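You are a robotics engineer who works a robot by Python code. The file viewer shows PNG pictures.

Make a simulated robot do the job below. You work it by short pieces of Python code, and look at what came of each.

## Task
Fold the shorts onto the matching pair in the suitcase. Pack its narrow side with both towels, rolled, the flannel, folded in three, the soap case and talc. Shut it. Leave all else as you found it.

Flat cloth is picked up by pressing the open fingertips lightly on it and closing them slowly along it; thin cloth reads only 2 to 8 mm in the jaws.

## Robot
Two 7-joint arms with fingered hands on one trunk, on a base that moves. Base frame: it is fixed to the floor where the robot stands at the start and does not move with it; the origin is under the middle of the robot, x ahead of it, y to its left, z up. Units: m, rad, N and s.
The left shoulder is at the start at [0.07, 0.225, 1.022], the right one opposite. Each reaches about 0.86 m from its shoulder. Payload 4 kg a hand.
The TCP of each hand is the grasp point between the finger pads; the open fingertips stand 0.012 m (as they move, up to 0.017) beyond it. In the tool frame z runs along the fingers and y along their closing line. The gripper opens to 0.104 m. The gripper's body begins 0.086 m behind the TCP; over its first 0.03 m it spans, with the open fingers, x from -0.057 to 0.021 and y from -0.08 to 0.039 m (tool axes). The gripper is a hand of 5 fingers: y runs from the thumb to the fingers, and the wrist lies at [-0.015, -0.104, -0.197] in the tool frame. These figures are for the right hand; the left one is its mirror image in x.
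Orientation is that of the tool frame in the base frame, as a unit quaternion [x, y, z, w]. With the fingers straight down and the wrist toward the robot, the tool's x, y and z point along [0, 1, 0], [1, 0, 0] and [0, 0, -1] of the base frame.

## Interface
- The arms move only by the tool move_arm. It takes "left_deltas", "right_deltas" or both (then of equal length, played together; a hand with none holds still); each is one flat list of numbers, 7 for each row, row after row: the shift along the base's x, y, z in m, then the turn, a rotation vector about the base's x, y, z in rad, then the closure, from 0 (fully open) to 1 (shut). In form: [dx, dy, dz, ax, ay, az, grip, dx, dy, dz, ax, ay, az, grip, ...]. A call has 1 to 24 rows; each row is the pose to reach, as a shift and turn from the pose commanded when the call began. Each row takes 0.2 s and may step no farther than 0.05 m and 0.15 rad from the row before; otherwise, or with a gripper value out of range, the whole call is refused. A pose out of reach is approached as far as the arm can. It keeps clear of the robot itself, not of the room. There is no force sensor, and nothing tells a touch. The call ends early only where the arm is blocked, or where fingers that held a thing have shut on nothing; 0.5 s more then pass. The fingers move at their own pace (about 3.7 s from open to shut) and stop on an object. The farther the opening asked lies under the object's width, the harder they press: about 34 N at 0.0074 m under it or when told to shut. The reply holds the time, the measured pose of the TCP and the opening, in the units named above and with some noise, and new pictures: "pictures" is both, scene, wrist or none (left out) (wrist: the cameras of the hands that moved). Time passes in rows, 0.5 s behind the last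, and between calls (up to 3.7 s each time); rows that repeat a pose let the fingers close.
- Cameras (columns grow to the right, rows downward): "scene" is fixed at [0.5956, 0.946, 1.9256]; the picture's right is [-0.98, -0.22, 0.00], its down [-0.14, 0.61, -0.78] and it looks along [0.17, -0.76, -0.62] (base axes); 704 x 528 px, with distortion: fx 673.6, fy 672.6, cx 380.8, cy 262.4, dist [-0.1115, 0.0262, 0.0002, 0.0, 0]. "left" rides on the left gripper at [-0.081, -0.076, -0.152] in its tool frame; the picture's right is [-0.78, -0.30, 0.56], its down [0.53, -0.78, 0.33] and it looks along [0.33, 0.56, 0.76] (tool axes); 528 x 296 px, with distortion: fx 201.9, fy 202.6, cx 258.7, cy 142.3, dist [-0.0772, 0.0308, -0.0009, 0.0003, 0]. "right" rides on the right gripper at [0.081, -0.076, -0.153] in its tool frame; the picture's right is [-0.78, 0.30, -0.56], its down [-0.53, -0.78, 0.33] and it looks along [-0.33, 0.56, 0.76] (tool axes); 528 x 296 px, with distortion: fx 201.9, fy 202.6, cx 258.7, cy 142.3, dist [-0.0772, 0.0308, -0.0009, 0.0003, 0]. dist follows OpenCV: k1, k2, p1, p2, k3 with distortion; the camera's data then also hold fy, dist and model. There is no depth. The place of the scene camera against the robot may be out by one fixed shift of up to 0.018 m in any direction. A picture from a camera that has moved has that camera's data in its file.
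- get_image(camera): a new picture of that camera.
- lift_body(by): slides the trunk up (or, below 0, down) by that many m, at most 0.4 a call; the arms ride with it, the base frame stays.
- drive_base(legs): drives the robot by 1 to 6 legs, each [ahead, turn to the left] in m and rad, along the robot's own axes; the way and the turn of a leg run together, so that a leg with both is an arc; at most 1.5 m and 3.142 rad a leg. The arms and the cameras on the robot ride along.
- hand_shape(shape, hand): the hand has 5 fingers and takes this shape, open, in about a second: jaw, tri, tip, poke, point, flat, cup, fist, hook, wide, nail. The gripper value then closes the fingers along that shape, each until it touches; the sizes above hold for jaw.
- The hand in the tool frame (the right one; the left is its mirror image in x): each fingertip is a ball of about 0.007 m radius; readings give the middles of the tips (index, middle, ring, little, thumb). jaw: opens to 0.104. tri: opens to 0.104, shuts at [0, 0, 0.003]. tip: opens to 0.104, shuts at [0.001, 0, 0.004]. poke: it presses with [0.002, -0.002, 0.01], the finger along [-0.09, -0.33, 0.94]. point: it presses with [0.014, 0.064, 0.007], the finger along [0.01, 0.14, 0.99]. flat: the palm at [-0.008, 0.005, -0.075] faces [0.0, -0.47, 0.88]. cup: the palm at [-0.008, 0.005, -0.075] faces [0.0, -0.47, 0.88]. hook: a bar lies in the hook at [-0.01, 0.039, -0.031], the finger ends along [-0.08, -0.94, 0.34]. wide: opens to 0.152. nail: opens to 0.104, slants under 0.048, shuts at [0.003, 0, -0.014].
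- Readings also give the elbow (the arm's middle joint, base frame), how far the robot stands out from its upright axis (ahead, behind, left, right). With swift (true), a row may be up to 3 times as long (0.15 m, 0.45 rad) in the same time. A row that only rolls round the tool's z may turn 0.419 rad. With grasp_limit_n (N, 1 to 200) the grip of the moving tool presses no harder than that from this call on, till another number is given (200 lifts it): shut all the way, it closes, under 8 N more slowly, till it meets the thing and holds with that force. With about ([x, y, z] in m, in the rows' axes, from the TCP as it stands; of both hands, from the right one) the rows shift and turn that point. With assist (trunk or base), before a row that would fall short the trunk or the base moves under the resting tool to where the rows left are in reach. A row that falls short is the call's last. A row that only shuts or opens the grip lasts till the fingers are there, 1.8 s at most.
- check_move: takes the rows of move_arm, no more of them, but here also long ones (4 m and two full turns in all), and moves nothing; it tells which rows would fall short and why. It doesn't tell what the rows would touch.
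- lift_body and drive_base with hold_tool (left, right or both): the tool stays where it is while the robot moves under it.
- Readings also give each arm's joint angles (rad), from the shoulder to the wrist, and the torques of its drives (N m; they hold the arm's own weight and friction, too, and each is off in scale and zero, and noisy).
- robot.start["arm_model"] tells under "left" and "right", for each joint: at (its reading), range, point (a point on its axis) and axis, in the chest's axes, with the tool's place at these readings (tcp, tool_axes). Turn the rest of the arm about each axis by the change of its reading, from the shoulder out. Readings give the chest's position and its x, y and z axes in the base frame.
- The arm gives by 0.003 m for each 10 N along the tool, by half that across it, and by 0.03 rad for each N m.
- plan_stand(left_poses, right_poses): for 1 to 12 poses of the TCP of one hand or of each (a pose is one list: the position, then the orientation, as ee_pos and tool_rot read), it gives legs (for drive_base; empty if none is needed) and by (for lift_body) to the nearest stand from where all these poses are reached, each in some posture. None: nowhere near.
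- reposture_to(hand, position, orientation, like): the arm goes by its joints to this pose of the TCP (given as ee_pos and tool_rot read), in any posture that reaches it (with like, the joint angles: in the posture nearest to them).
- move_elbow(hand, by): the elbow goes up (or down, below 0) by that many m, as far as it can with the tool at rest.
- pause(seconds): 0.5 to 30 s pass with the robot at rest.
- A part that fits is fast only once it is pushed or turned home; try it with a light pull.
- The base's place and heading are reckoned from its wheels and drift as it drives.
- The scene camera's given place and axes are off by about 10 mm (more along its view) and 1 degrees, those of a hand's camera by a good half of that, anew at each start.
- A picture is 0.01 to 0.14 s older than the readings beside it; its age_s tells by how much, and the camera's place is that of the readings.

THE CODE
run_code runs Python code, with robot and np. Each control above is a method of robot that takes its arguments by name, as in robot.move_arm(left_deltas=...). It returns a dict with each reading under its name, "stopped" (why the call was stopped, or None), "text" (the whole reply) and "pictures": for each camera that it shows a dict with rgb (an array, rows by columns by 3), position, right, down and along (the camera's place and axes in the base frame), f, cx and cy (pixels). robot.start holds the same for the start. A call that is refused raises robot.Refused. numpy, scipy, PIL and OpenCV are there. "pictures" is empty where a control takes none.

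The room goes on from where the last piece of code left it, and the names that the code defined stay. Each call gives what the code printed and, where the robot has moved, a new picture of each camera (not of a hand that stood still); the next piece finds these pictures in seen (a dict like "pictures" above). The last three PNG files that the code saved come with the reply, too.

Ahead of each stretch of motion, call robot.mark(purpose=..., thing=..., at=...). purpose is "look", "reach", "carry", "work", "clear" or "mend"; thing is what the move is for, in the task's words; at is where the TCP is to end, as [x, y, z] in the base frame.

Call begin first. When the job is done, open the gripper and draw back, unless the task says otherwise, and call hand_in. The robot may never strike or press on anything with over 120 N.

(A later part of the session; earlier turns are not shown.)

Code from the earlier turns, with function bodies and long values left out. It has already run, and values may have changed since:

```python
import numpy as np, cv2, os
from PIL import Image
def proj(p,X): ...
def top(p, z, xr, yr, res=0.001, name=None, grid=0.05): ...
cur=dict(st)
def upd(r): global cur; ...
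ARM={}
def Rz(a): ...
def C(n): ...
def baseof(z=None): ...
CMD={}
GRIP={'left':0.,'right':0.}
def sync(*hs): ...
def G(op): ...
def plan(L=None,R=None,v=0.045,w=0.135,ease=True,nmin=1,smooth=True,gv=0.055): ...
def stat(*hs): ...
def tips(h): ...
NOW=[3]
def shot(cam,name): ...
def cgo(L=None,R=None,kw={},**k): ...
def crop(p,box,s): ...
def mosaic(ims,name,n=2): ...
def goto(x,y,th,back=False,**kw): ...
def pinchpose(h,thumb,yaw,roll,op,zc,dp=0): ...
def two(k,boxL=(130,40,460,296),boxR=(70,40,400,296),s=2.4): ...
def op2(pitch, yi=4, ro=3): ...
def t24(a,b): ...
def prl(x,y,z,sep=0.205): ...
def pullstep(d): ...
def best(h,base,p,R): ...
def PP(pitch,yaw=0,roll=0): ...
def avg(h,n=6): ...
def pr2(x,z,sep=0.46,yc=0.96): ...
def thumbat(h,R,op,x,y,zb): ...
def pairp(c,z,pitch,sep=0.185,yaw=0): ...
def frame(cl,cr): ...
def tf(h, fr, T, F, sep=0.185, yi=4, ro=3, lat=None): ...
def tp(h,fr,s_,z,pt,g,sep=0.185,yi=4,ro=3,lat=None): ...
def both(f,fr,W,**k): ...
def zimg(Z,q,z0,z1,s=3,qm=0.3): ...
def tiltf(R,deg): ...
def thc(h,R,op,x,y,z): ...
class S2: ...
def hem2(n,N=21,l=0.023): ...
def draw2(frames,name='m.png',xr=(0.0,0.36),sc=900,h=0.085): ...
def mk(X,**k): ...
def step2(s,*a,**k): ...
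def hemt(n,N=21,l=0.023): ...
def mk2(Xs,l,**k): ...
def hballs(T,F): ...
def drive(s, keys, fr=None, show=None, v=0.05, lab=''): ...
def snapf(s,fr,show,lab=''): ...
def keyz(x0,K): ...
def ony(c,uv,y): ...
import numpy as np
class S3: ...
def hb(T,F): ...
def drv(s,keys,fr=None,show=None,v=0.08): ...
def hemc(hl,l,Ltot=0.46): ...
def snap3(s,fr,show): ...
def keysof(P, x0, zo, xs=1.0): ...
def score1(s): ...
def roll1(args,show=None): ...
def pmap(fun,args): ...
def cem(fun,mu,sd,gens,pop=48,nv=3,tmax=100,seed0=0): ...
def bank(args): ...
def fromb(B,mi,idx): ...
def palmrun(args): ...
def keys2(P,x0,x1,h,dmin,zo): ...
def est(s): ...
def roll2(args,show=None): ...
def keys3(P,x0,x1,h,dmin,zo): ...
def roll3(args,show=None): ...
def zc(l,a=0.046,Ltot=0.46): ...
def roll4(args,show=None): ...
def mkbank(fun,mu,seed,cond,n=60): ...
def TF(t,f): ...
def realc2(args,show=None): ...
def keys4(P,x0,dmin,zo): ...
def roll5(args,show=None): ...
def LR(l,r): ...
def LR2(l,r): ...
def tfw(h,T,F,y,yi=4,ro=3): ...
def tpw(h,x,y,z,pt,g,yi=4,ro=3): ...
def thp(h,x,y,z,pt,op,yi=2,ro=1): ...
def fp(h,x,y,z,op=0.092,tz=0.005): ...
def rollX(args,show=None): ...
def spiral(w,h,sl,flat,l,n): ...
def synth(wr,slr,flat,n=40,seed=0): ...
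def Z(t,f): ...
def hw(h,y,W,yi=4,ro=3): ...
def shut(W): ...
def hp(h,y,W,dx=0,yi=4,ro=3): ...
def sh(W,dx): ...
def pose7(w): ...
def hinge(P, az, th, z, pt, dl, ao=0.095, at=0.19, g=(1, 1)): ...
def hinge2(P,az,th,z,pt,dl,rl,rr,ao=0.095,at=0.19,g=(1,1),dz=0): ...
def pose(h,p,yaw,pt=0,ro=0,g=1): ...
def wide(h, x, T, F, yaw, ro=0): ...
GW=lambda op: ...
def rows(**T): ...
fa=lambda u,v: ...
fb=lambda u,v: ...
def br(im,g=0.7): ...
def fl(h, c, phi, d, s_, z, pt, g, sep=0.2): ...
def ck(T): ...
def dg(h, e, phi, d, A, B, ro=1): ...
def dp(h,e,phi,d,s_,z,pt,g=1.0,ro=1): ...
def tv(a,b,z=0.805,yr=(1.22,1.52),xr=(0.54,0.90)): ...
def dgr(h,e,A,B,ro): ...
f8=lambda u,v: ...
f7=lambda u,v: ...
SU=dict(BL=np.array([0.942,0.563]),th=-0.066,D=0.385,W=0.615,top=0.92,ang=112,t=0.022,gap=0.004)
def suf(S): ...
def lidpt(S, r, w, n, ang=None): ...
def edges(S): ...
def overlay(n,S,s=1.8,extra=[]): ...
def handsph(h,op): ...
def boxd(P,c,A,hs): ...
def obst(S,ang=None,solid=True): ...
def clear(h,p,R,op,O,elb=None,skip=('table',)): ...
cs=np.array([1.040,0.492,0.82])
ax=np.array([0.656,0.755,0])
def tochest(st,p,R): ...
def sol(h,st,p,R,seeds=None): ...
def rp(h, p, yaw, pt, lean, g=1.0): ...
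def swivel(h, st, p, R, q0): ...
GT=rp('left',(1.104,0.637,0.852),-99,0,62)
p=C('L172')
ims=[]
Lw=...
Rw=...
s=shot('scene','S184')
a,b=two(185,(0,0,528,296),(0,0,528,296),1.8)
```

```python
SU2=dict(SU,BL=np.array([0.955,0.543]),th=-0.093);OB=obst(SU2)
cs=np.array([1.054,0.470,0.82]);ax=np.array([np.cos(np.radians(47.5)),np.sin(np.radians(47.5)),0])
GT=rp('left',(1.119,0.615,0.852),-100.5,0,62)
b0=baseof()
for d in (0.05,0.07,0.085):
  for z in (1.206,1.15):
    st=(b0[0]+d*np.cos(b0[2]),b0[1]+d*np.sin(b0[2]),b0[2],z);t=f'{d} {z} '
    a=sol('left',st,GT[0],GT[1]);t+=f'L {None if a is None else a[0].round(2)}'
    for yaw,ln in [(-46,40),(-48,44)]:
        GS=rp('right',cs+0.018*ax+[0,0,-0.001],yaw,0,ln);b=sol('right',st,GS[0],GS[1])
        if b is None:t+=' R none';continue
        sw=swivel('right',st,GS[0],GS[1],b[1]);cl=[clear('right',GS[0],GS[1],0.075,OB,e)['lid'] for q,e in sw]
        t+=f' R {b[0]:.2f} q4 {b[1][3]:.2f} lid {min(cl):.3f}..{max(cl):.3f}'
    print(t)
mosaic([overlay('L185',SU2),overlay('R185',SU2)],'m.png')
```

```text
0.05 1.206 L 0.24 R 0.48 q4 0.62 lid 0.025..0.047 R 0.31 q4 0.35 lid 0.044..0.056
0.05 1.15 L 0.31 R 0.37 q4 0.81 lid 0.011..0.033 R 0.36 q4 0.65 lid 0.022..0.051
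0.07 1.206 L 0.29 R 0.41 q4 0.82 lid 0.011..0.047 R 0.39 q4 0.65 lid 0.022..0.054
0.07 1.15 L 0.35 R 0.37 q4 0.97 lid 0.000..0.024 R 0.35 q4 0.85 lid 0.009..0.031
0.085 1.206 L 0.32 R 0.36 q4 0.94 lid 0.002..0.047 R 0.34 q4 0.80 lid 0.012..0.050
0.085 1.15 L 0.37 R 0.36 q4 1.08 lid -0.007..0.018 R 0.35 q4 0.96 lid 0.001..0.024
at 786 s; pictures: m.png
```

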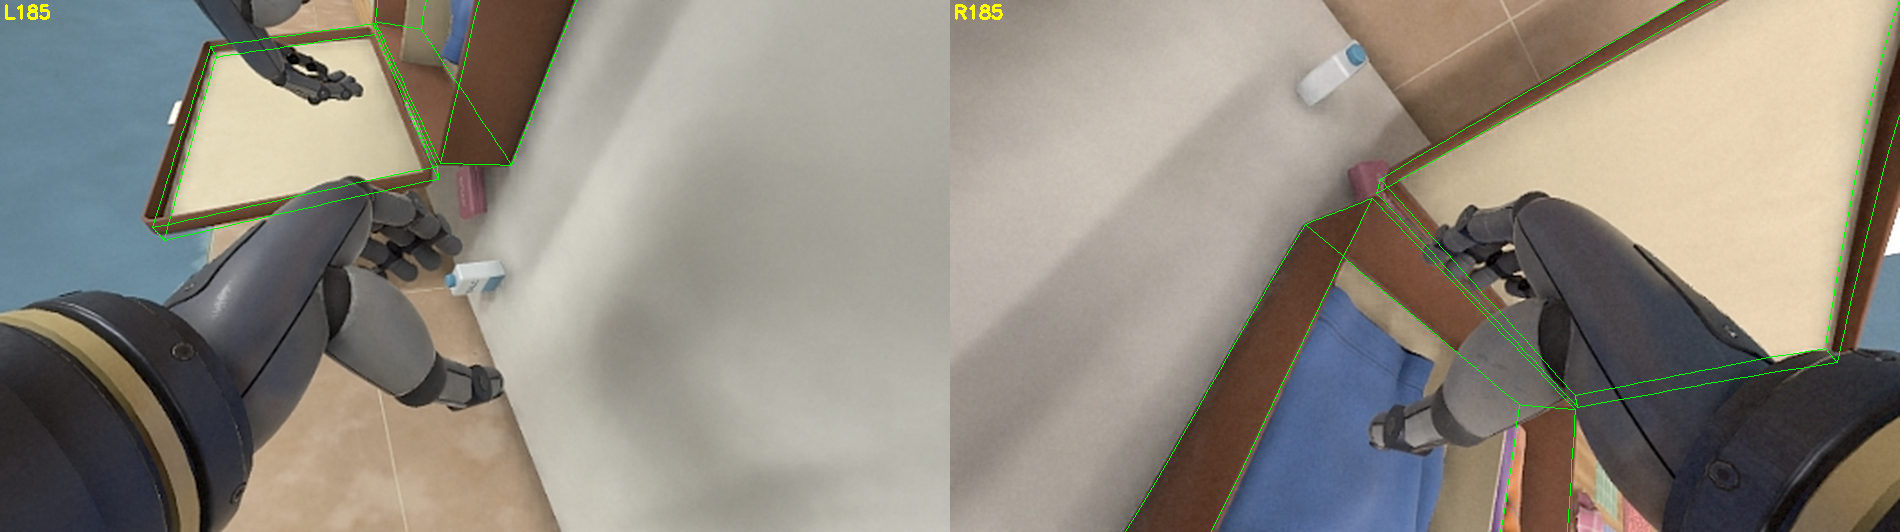

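```python
r=upd(robot.drive_base(legs=[[0.06,0.0]]));sync();NOW[0]+=1;print(r['stopped'],np.round(baseof(),3))
def pathclear(h,T,O,op=None):
    return {k:round(min(c[k] for c in [clear(h,p,R,(1-g)*0.104 if op is None else op,O,skip=()) for p,R,g in T[h]]),3) for k in O}
tz=GT[1][:,2];pre=(GT[0]-0.075*tz,GT[1],G(0.065))
Lw=[rp('left',(0.985,0.72,0.955),-100,0,52,G(0.068)),pre]
T=plan(L=Lw);print(pathclear('left',T,OB))
print(cgo(L=Lw,v=0.035));stat('left')
a,b=two(186,(0,0,528,296),(0,0,528,296),1.8)
```

```text
None [ 0.45   0.86  -0.062  1.206]
{'case': 0.054, 'lid': 0.042, 'wall': 0.203, 'table': 0.06}
True
left pos [1.0554 0.6266 0.8869] err [ 1.5 -0.5 -0.3] rot [0.004 0.002 0.001] open 0.0646 q [1.044, 0.031, -1.522, 1.278, 0.093, -0.503, -0.187] tq [18.92, -3.07, 7.42, 3.51, -0.08, 0.5, 0.21] elb [0.819, 1.053, 1.041]
t 791.3 chest [0.4507, 0.8595, 1.2063]
at 791 s; pictures: scene, right, left, m.png
```

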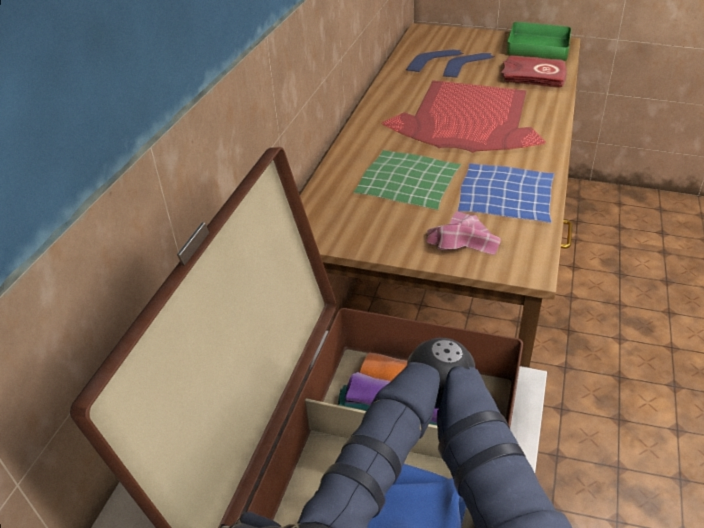

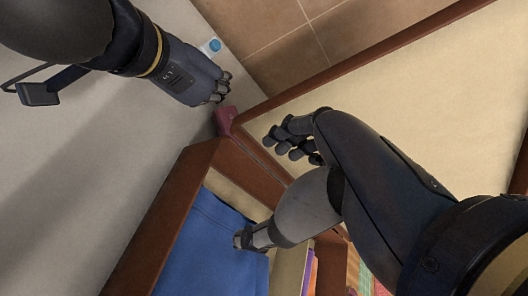

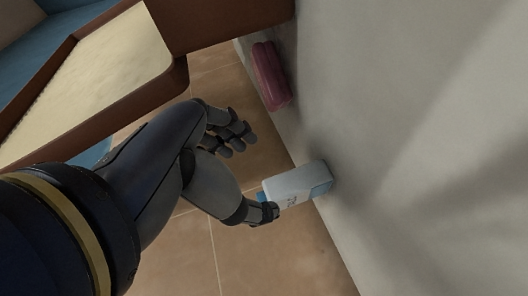

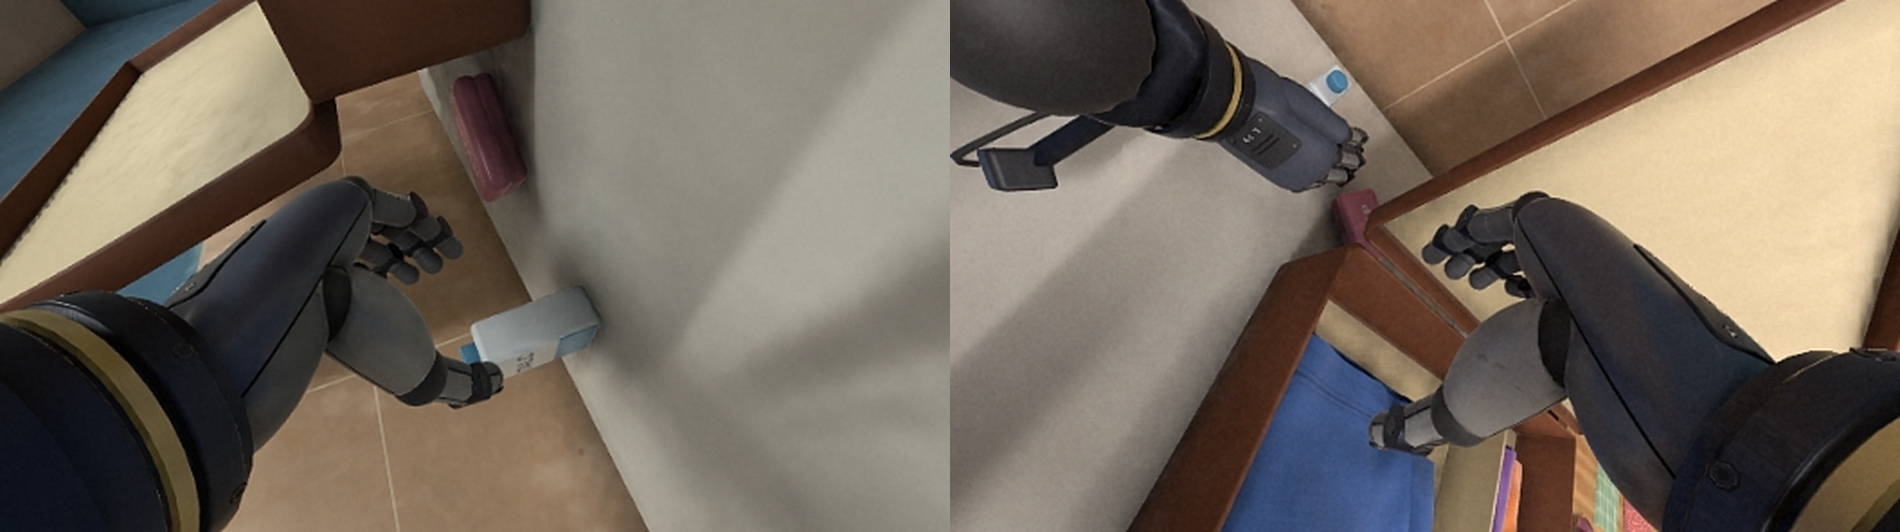

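```python
def boxe(c,yaw,lx,ly,z0,z1):
    Q=Rz(np.radians(yaw));f=lambda i,j,k:np.r_[c[:2],0]+Q@[(i-.5)*lx,(j-.5)*ly,z1 if k else z0];E=[]
    for a in (0,1):
        for b in (0,1): E+=[(f(0,a,b),f(1,a,b)),(f(a,0,b),f(a,1,b)),(f(a,b,0),f(a,b,1))]
    return E
def ov(n,E,box,s=6):
    p=C(n);im=br(crop(p,box,s),0.6).copy()
    for A,B in E:
        uv=(proj(p,np.linspace(A,B,6))+0.5-box[:2])*s
        for q0,q1 in zip(uv[:-1],uv[1:]): cv2.line(im,tuple(q0.astype(int).tolist()),tuple(q1.astype(int).tolist()),(0,255,0),1)
    return im
E=boxe(np.array([1.131,0.613]),-10.5,0.05,0.028,0.8005,0.905)+boxe(np.array([1.131,0.613]),-10.5,0.02,0.02,0.905,0.922)+boxe(cs,47.5,0.092,0.058,0.8005,0.836)
mosaic([ov('L186',E,(230,30,350,220),5),ov('R185',E,(170,10,270,130),7),ov('L185',E,(230,80,300,175),9)],'m.png',3)
```

```text
at 791 s; pictures: none, as the robot has not moved
```

View /workdir/runs/start0/m.png

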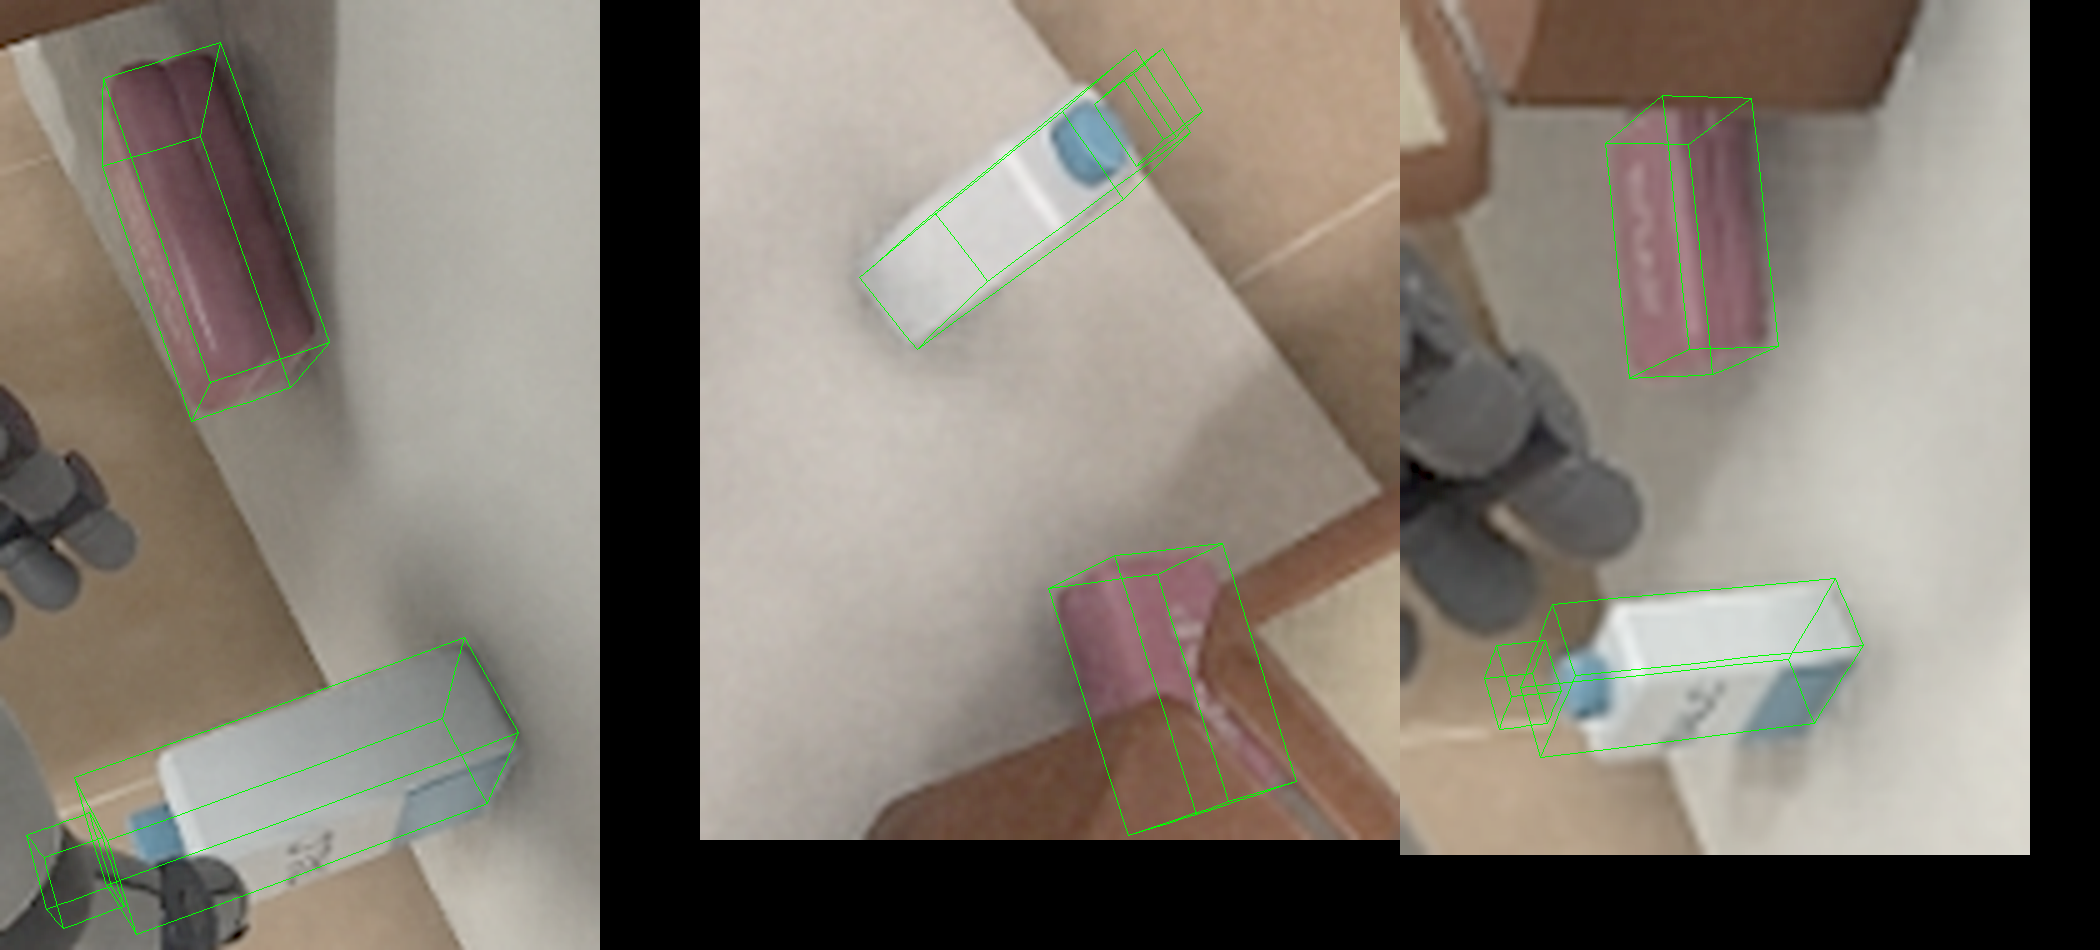

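```python
GT=rp('left',(1.122,0.617,0.846),-97,0,62,G(0.06))
robot.mark(purpose='reach',thing='talc',at=[1.122,0.617,0.846])
print(cgo(L=[GT],v=0.02));print(tips('left').round(3))
a,b=two(187,(130,60,460,296),(70,0,400,200),2.4)
Image.open('m.png').save('m0.png')
rows(L=[(GT[0],GT[1],1.0)]*2,kw=dict(grasp_limit_n=15));stat('left');print(tips('left').round(3))
a,b=two(188,(130,60,460,296),(70,0,400,200),2.4)
```

```text
True
[[1.119 0.58  0.839]
 [1.127 0.578 0.853]
 [1.132 0.577 0.87 ]
 [1.126 0.575 0.889]
 [1.13  0.654 0.845]]
left pos [1.1232 0.6172 0.8461] err [1.2 0.2 0.1] rot [ 0.002  0.002 -0.001] open 0.0254 q [1.033, -0.164, -1.501, 0.775, 0.082, -0.243, -0.194] tq [19.57, -4.64, 4.79, 3.47, 0.24, 0.54, 0.28] elb [0.807, 0.989, 1.043]
t 795.2 chest [0.4505, 0.8597, 1.2063]
[[1.123 0.599 0.839]
 [1.129 0.597 0.854]
 [1.133 0.597 0.87 ]
 [1.131 0.601 0.89 ]
 [1.128 0.64  0.843]]
at 795 s; pictures: scene, left, m0.png, m.png
```

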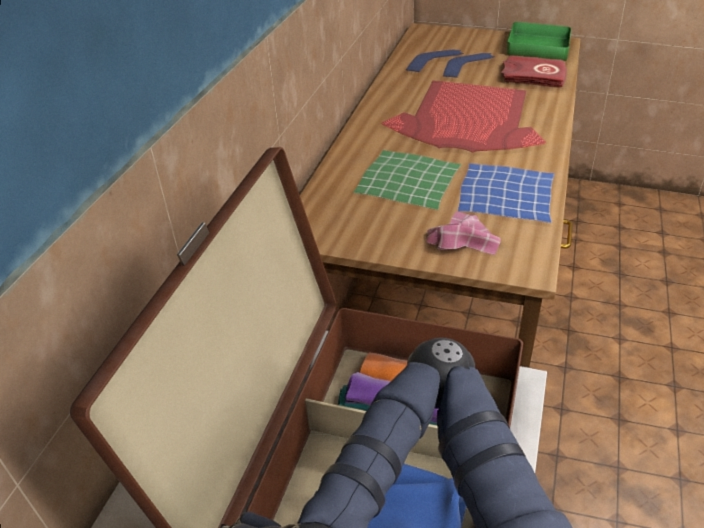

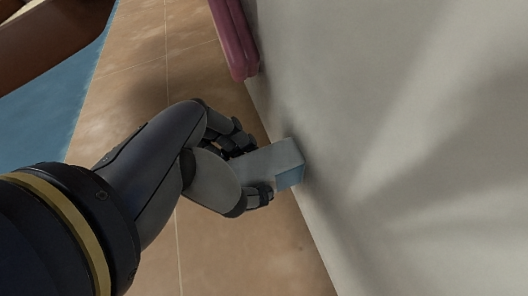

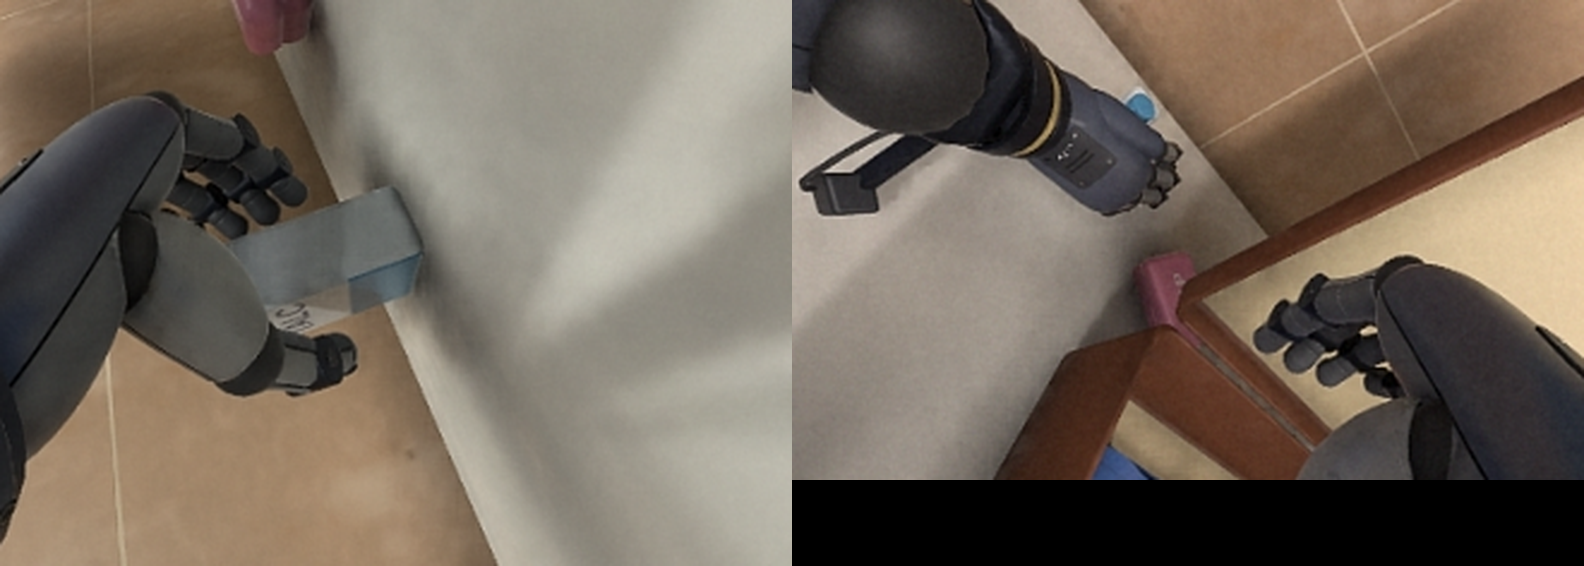

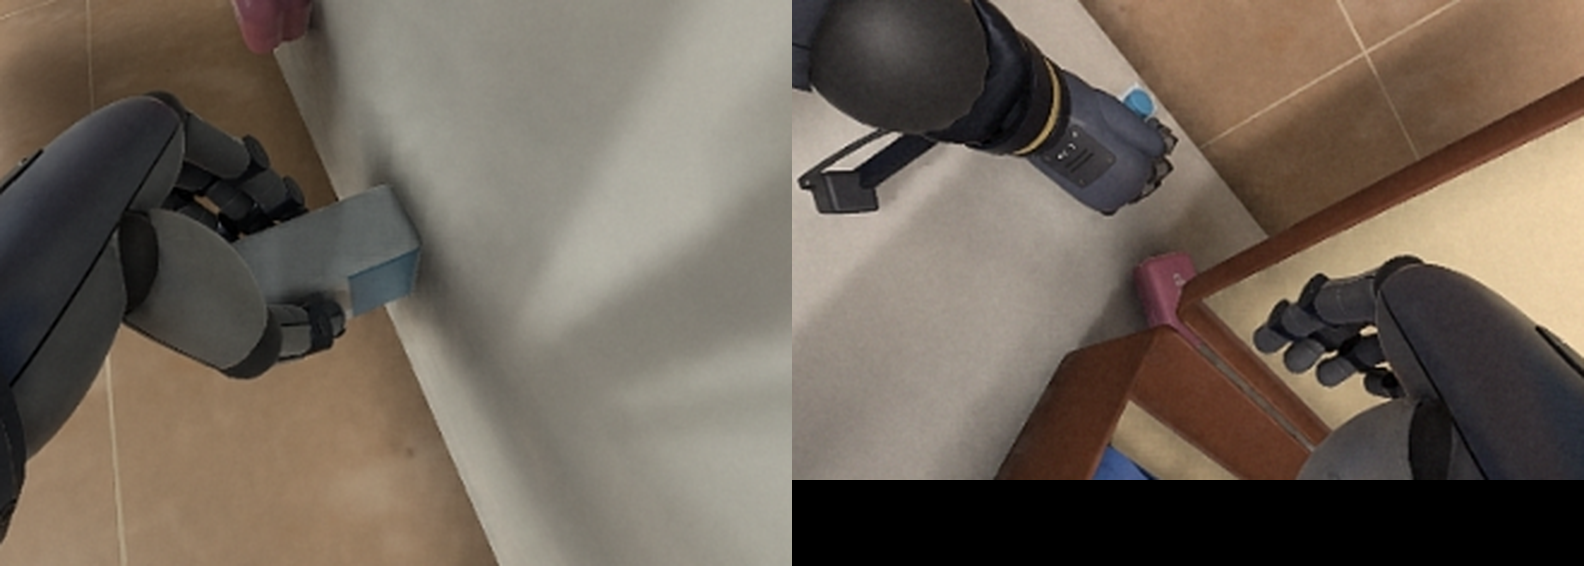

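```python
import inspect
stat()
```

```text
left pos [1.1232 0.6172 0.8461] err [1.2 0.2 0.1] rot [ 0.002  0.002 -0.001] open 0.0254 q [1.033, -0.164, -1.501, 0.775, 0.082, -0.243, -0.194] tq [19.57, -4.64, 4.79, 3.47, 0.24, 0.54, 0.28] elb [0.807, 0.989, 1.043]
right pos [0.8579 0.5679 1.0499] err [ 0.6 -0.1 -0.3] rot [0. 0. 0.] open 0.0858 q [1.639, 1.1, -1.492, 2.447, 0.995, -1.775, 1.215] tq [9.12, -2.03, 4.1, 0.1, -0.98, -0.25, -0.01] elb [0.655, 0.336, 1.219]
t 795.2 chest [0.4505, 0.8597, 1.2063]
at 795 s; pictures: none, as the robot has not moved
```

```python
a,b=two(189,(0,0,528,296),(0,0,528,296),1.6)
s=shot('scene','S189')
print(SU,SU2); print(GRIP); print(cs,ax)
```

```text
{'BL': array([0.942, 0.563]), 'th': -0.066, 'D': 0.388, 'W': 0.615, 'top': 0.92, 'ang': 105, 't': 0.024, 'gap': 0.004} {'BL': array([0.955, 0.543]), 'th': -0.093, 'D': 0.388, 'W': 0.615, 'top': 0.92, 'ang': 105, 't': 0.024, 'gap': 0.004}
{'left': 1.0, 'right': np.float64(0.1826923076923076)}
[1.054 0.47  0.82 ] [0.6756 0.7373 0.    ]
at 795 s; pictures: m.png
```

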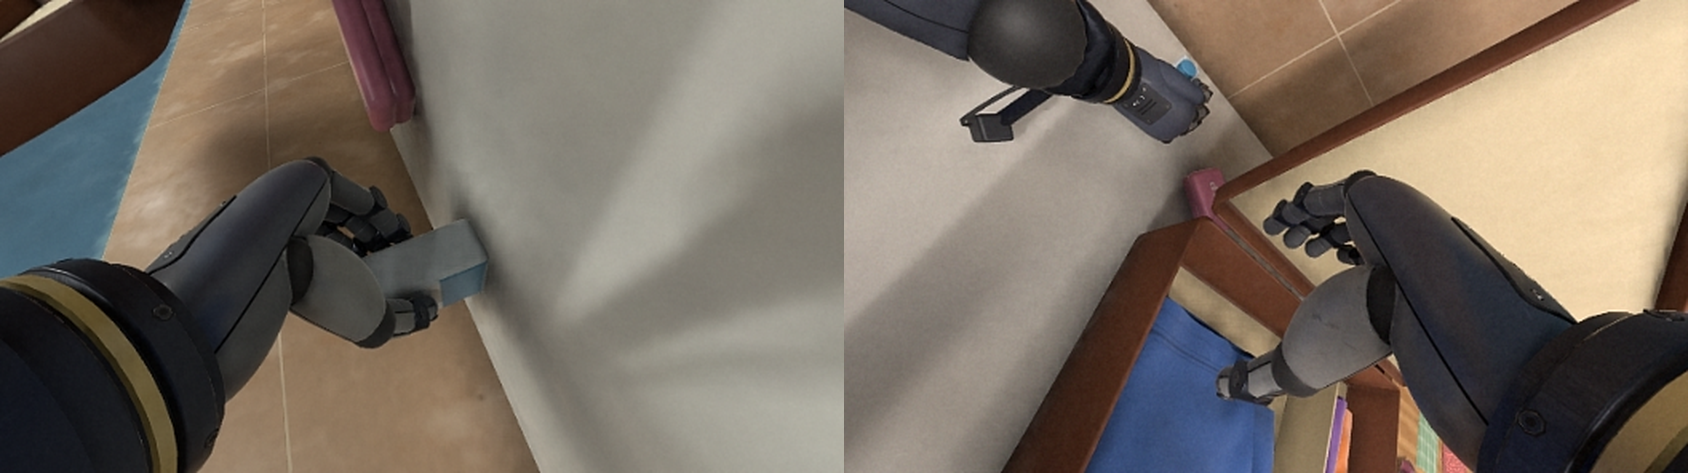

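View /workdir/runs/start0/S189.png

```text
The path /workdir/runs/start0/S189.png does not exist. Please provide a valid path.
```

```python
from PIL import Image
mosaic([br(crop(s,(0,0,704,528),2),0.8)],'m.png')
```

```text
at 795 s; pictures: none, as the robot has not moved
```

View /workdir/runs/start0/m.png

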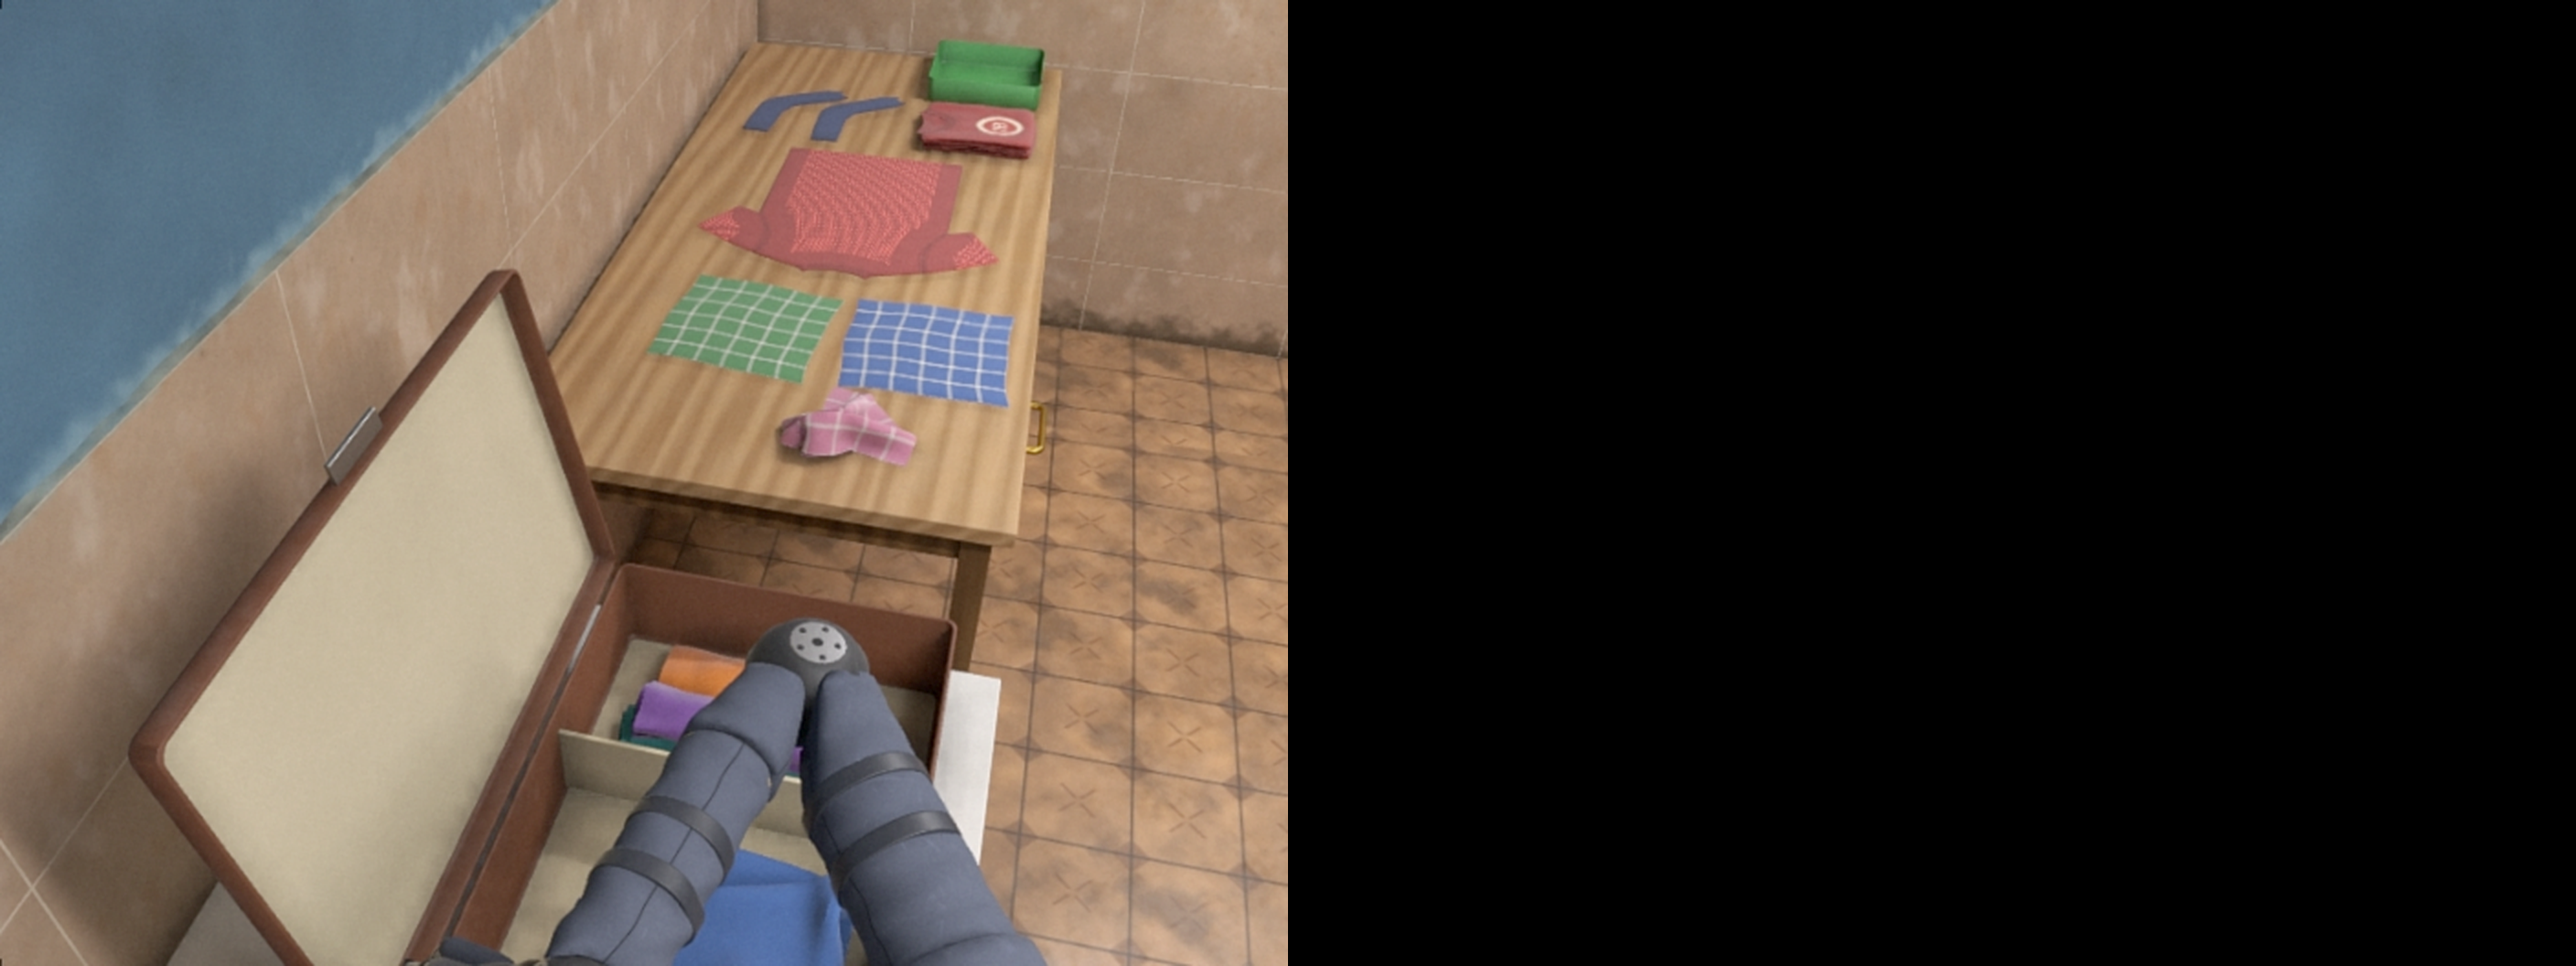

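```python
st=(*baseof(),cur['chest position'][2]);print(st)
pL=CMD['left'][0]
Lw=[(pL+[0,0,0.03],CMD['left'][1],1.0),rp('left',(1.07,0.68,0.94),-92,0,52),rp('left',(0.92,0.90,1.04),-70,0,15)]
T=plan(L=Lw);print(pathclear('left',T,OB,0.025));r=ck(T);print(len(T['left']),r['text'][:300])
for w in Lw:
    x=sol('left',st,w[0],w[1],[np.array(cur['left_joint angles'])]);print(None if x is None else (round(x[0],2),x[1].round(2),x[2].round(3)))
gp=cs+0.018*ax+[0,0,-0.001]
Rg=rp('right',gp,-47,0,43,G(0.078))
zt=Rg[1][:,2];print(gp,zt)
Rw=[rp('right',(0.95,0.66,1.02),-25,0,28,G(0.082)),rp('right',gp-0.16*zt+[-0.04,0.03,0],-43,0,40,G(0.08)),(gp-0.08*zt,Rg[1],G(0.078)),Rg]
q=np.array(cur['right_joint angles'])
T=plan(R=Rw)
for p,R,g in T['right']:
    x=sol('right',st,p,R,[q])
    if x is None: print(p,'none');continue
    q=x[1];c=clear('right',p,R,(1-g)*0.104,OB,x[2],skip=());print(p.round(3),round(x[0],2),x[2].round(3),{k:round(v,3) for k,v in c.items()})
print(ck(T)['text'][:400])
```

```text
(0.4505, 0.8597, np.float64(-0.062138116128069576), 1.2063, 1.2063)
{'case': 0.078, 'lid': 0.061, 'wall': 0.131, 'table': 0.04}
11 every row is in reach
left fingertips at the last pose, as now bent (base frame): [[0.924, 0.881, 1.035], [0.939, 0.886, 1.039], [0.952, 0.891, 1.047], [0.962, 0.899, 1.062], [0.913, 0.921, 1.037]]
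(np.float64(0.28), array([ 1.09, -0.12, -1.53,  0.89,  0.15, -0.32, -0.19]), array([0.819, 1.002, 1.057]))
(np.float64(0.55), array([ 1.23,  0.14, -1.54,  1.44,  0.43, -0.7 , -0.15]), array([0.846, 1.088, 1.098]))
(np.float64(0.33), array([ 1.34,  0.77, -1.21,  2.18,  1.19, -1.23,  0.15]), array([0.792, 1.281, 1.157]))
[1.0662 0.4833 0.819 ] [-0.4988 -0.4651 -0.7314]
[0.868 0.586 1.048] 0.12 [0.689 0.355 1.22 ] {'case': 0.119, 'lid': 0.071, 'wall': 0.331, 'table': 0.234}
[0.892 0.621 1.041] 0.05 [0.743 0.4   1.22 ] {'case': 0.125, 'lid': 0.065, 'wall': 0.309, 'table': 0.227}
[0.921 0.65  1.031] 0.03 [0.78  0.448 1.236] {'case': 0.13, 'lid': 0.067, 'wall': 0.282, 'table': 0.216}
[0.958 0.66  1.017] 0.04 [0.802 0.486 1.239] {'case': 0.129, 'lid': 0.065, 'wall': 0.246, 'table': 0.203}
[0.997 0.653 1.003] 0.07 [0.812 0.508 1.231] {'case': 0.13, 'lid': 0.06, 'wall': 0.205, 'table': 0.188}
[1.035 0.641 0.988] 0.13 [0.821 0.531 1.222] {'case': 0.137, 'lid': 0.065, 'wall': 0.166, 'table': 0.173}
[1.071 0.624 0.972] 0.19 [0.829 0.559 1.208] {'case': 0.134, 'lid': 0.085, 'wall': 0.129, 'table': 0.157}
[1.1   0.602 0.95 ] 0.27 [0.834 0.597 1.186] {'case': 0.135, 'lid': 0.101, 'wall': 0.097, 'table': 0.135}
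[1.106 0.571 0.922] 0.34 [0.833 0.618 1.161] {'case': 0.123, 'lid': 0.095, 'wall': 0.084, 'table': 0.107}
[1.106 0.538 0.895] 0.32 [0.83  0.63  1.138] {'case': 0.113, 'lid': 0.085, 'wall': 0.078, 'table': 0.08}
[1.1028 0.5097 0.8638] none
[1.08  0.49  0.834] 0.43 [0.82  0.591 1.111] {'case': 0.086, 'lid': 0.041, 'wall': 0.098, 'table': 0.019}
[1.066 0.483 0.819] 0.47 [0.816 0.569 1.109] {'case': 0.073, 'lid': 0.029, 'wall': 0.111, 'table': 0.004}
right hand would fall short: row 11, 13 (row 11: the arm is stretched; short by 0.011 m and 0.017 rad; the last pose is in reach with the trunk moved by -0.1 m; with assist the robot looks for a place from which the rows are in reach)
right fingertips at the last pose, as now bent (base frame): [[1.102, 0.448, 0.811], [1.093, 0.439, 0.823], [1.087, 0.432, 0.837], [1.085, 0.432, 0.859], [1.031, 0.5
at 795 s; pictures: scene
```

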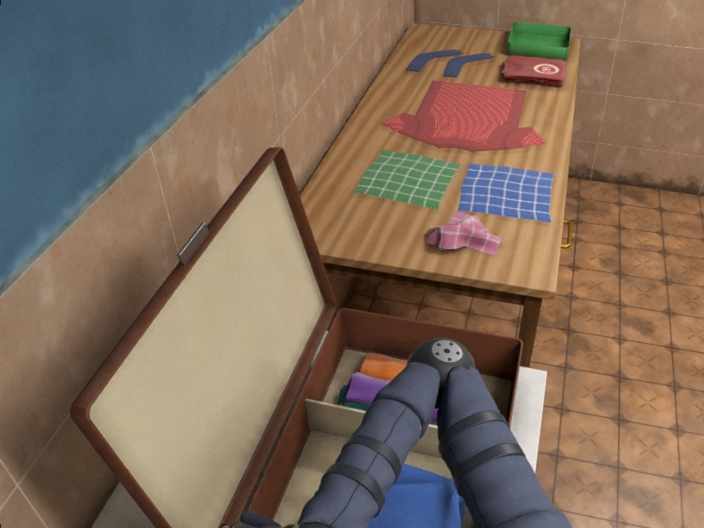

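```python
def tst(h,W,**k):
    T=plan(**{('L' if h=='left' else 'R'):W},**k);r=ck(T);t=r['text'];return 'OK' if 'every row is in reach' in t else t[:170]
q0=np.array([ 1.0,0.3,-1.5,0.8,0.3,-0.3,0.2])
for yaw,pt,lean,off in [(-47,0,43,0.018),(-43,0,43,0.018),(-43,0,38,0.018),(-43,8,43,0.018),(-40,0,40,0.015),(-43,0,34,0.018),(-43,5,38,0.018)]:
    gp=cs+off*ax+[0,0,-0.001];Rg=rp('right',gp,yaw,pt,lean,G(0.078));zt=Rg[1][:,2]
    Rw=[rp('right',(0.95,0.66,1.02),-25,0,28,G(0.082)),rp('right',(1.07,0.60,0.95),yaw+3,pt,lean-3,G(0.08)),(gp+[0.012,0.035,0.055],Rg[1],G(0.078)),Rg]
    x=sol('right',st,gp,Rg[1],[q]);
    print(yaw,pt,lean,tst('right',Rw))
    if x is not None: print('   ',x[1].round(2),x[2].round(3),{k:round(v,3) for k,v in clear('right',gp,Rg[1],0.078,OB,x[2],skip=()).items()},{k:round(v,3) for k,v in clear('right',gp,Rg[1],0.078,OB,None,skip=()).items()})
print(ARM['right']['rg'])
print({k:v for k,v in cur.items() if 'out' in k or 'stand' in k})
```

```text
-47 0 43 right hand would fall short: row 12 (row 12: the arm would meet the other arm; short by 0.019 m and 0.0 rad; the last pose is in reach with the trunk moved by -0.1 m; wit
    [ 1.29  0.18 -1.95  0.58  0.91 -1.54  1.13] [0.816 0.569 1.109] {'case': 0.073, 'lid': 0.029, 'wall': 0.111, 'table': 0.004} {'case': 0.073, 'lid': 0.053, 'wall': 0.111, 'table': 0.004}
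-43 0 43 right hand would fall short: row 12 (row 12: the arm would meet the other arm; short by 0.024 m and 0.0 rad; the last pose is in reach with the trunk moved by -0.1 m; wit
    [ 1.31  0.24 -1.97  0.71  0.88 -1.53  1.15] [0.814 0.552 1.116] {'case': 0.071, 'lid': 0.025, 'wall': 0.114, 'table': 0.004} {'case': 0.071, 'lid': 0.048, 'wall': 0.114, 'table': 0.004}
-43 0 38 right hand would fall short: row 12 (row 12: the arm would meet the other arm; short by 0.018 m and 0.0 rad; the last pose is in reach with the trunk moved by -0.05 m; wi
    [ 1.34  0.31 -1.95  0.84  0.88 -1.5   1.23] [0.81  0.527 1.125] {'case': 0.071, 'lid': 0.015, 'wall': 0.118, 'table': 0.004} {'case': 0.071, 'lid': 0.04, 'wall': 0.118, 'table': 0.004}
-43 8 43 right hand would fall short: row 11, 12 (row 11: the arm would meet the other arm; short by 0.022 m and 0.0 rad; the last pose is in reach with the trunk moved by -0.05 m
    [ 1.31  0.24 -2.03  0.78  0.8  -1.57  1.31] [0.813 0.551 1.114] {'case': 0.071, 'lid': 0.034, 'wall': 0.123, 'table': 0.002} {'case': 0.071, 'lid': 0.044, 'wall': 0.123, 'table': 0.002}
-40 0 40 right hand would fall short: row 12 (row 12: the arm would meet the other arm; short by 0.023 m and 0.0 rad; the last pose is in reach with the trunk moved by -0.05 m; wi
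    [ 1.34  0.32 -1.97  0.87  0.86 -1.5   1.21] [0.809 0.524 1.126] {'case': 0.068, 'lid': 0.017, 'wall': 0.121, 'table': 0.004} {'case': 0.068, 'lid': 0.038, 'wall': 0.121, 'table': 0.004}
-43 0 34 right hand would fall short: row 12 (row 12: the arm would meet the other arm; short by 0.011 m and 0.0 rad; the last pose is in reach with the trunk moved by -0.05 m; wi
    [ 1.35  0.37 -1.94  0.92  0.88 -1.48  1.29] [0.805 0.51  1.131] {'case': 0.067, 'lid': 0.008, 'wall': 0.122, 'table': 0.004} {'case': 0.067, 'lid': 0.034, 'wall': 0.122, 'table': 0.004}
-43 5 38 right hand would fall short: row 11, 12 (row 11: the arm would meet the other arm; short by 0.008 m and 0.0 rad; the last pose is in reach with the trunk moved by -0.05 m
    [ 1.34  0.31 -1.99  0.89  0.83 -1.53  1.33] [0.809 0.527 1.125] {'case': 0.066, 'lid': 0.022, 'wall': 0.124, 'table': 0.005} {'case': 0.066, 'lid': 0.037, 'wall': 0.124, 'table': 0.005}
[[-1.1519  2.9671]
 [-0.4014  2.5656]
 [-2.5656  2.5656]
 [ 0.0349  2.5133]
 [-2.8623  2.8623]
 [-2.0071  2.0071]
 [-3.002   3.002 ]]
{'stands out': [0.71, 0.27, 0.31, 0.57], "left joints allow a turn about the tool's z of": [0.175, -0.175], "right joints allow a turn about the tool's z of": [1.745, -4.189], 'left hand out of reach, approached as far as the arm can': "row 4 (row 4: the arm would meet the robot's body; short by 0.007 m and 0.0 rad)", 'right hand out of reach, approached as far as the arm can': 'row 5 (row 5: joint 4 at its end (1 is at the shoulder); short by 0.015 m and 0.0 rad)'}
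at 795 s; pictures: scene
```

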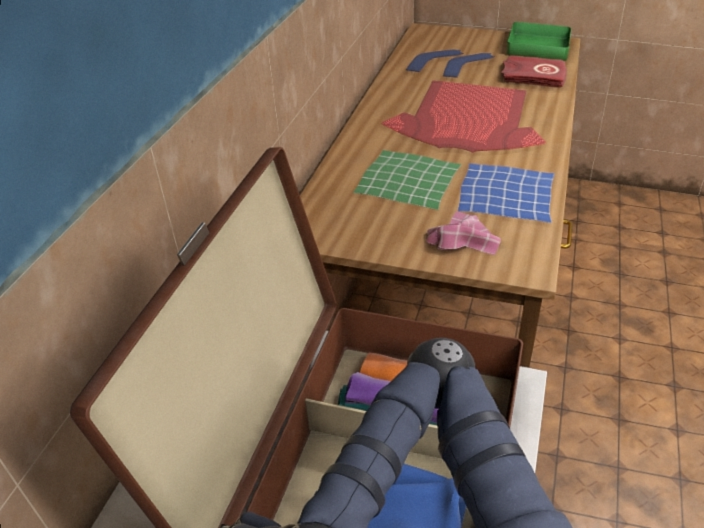

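```python
robot.mark(purpose='carry',thing='talc',at=[0.92,0.90,1.04])
ok=cgo(L=Lw,v=0.04,w=0.11);print(ok);stat()
a,b=two(190,(0,0,528,296),(0,0,528,296),1.6)
```

```text
True
left pos [0.9207 0.9002 1.0398] err [ 0.7  0.2 -0.2] rot [-0.001  0.001 -0.003] open 0.025 q [1.396, 0.784, -1.267, 2.182, 1.208, -1.197, 0.161] tq [15.68, -0.96, 7.96, 0.99, -0.08, 0.7, 0.11] elb [0.792, 1.284, 1.167]
right pos [0.858  0.568  1.0499] err [ 0.7  0.  -0.3] rot [0. 0. 0.] open 0.0858 q [1.642, 1.1, -1.487, 2.445, 1.002, -1.777, 1.213] tq [9.38, -1.97, 4.09, -0.01, -1.05, -0.4, 0.0] elb [0.655, 0.336, 1.218]
t 798.1 chest [0.4507, 0.8599, 1.2043]
at 798 s; pictures: scene, left, m.png
```

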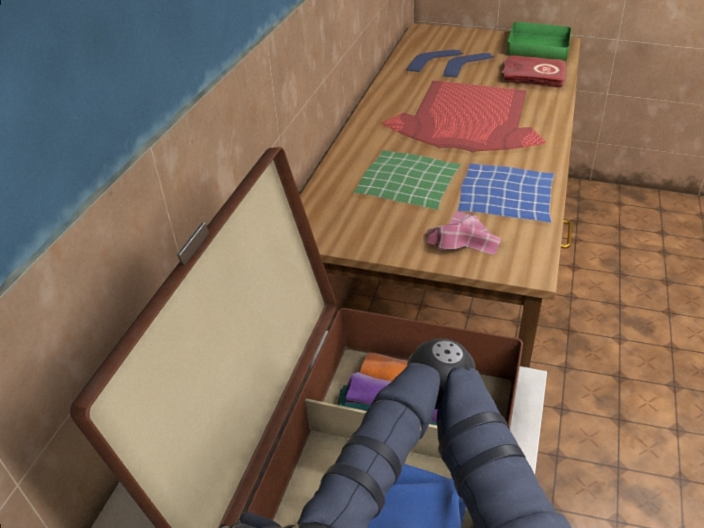

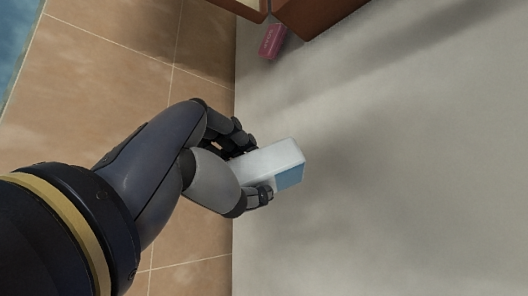

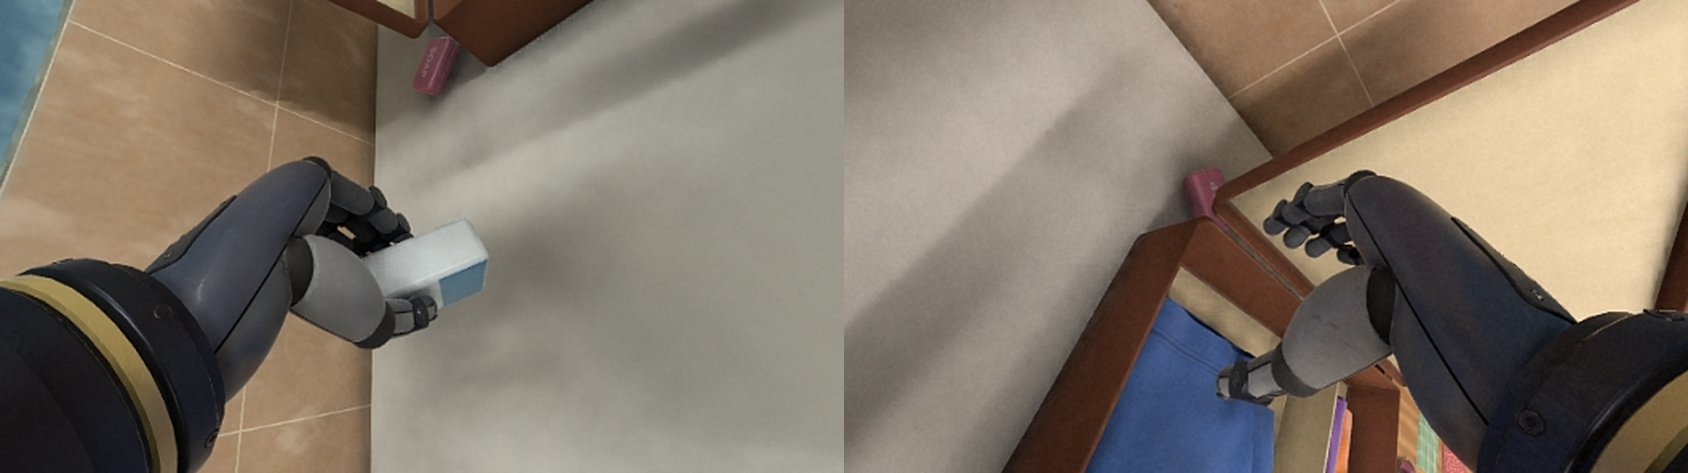

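```python
st=(*baseof()[:3],cur['chest position'][2])[:4];print(st)
def walk(h,T,O,q=None,show=True):
    q=np.array(cur[h+'_joint angles']) if q is None else q;st=tuple(baseof())
    for p,R,g in T[h]:
        x=sol(h,st,p,R,[q])
        if x is None: print(p.round(3),'none');continue
        q=x[1];c=clear(h,p,R,(1-g)*0.104,O,x[2],skip=())
        if show:print(p.round(3),round(x[0],2),x[2].round(3),{k:round(v,3) for k,v in c.items()})
    return q
for yaw,pt,lean,off in [(-47,0,43,0.018),(-43,0,43,0.018),(-43,6,43,0.018),(-45,5,44,0.018)]:
    gp=cs+off*ax+[0,0,-0.001];Rg=rp('right',gp,yaw,pt,lean,G(0.078));zt=Rg[1][:,2]
    Rw=[rp('right',(0.95,0.66,1.02),-25,0,28,G(0.082)),rp('right',(1.07,0.60,0.95),yaw+3,pt,lean-3,G(0.08)),(gp+[0.015,0.03,0.055],Rg[1],G(0.078)),Rg]
    print(yaw,pt,lean,tst('right',Rw))
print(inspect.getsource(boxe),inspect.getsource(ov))
```

```text
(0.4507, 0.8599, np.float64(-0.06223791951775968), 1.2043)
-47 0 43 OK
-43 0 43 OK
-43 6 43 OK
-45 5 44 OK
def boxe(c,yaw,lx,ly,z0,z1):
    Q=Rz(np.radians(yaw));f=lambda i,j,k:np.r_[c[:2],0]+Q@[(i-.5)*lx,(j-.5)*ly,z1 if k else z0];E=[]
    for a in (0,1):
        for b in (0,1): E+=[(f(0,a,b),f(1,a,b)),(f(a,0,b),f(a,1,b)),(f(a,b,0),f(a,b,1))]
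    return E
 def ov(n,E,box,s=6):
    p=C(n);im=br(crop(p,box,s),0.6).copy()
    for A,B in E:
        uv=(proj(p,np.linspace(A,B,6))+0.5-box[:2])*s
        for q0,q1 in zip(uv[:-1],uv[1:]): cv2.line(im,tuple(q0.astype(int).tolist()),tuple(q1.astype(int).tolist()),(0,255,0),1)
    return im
at 798 s; pictures: scene
```

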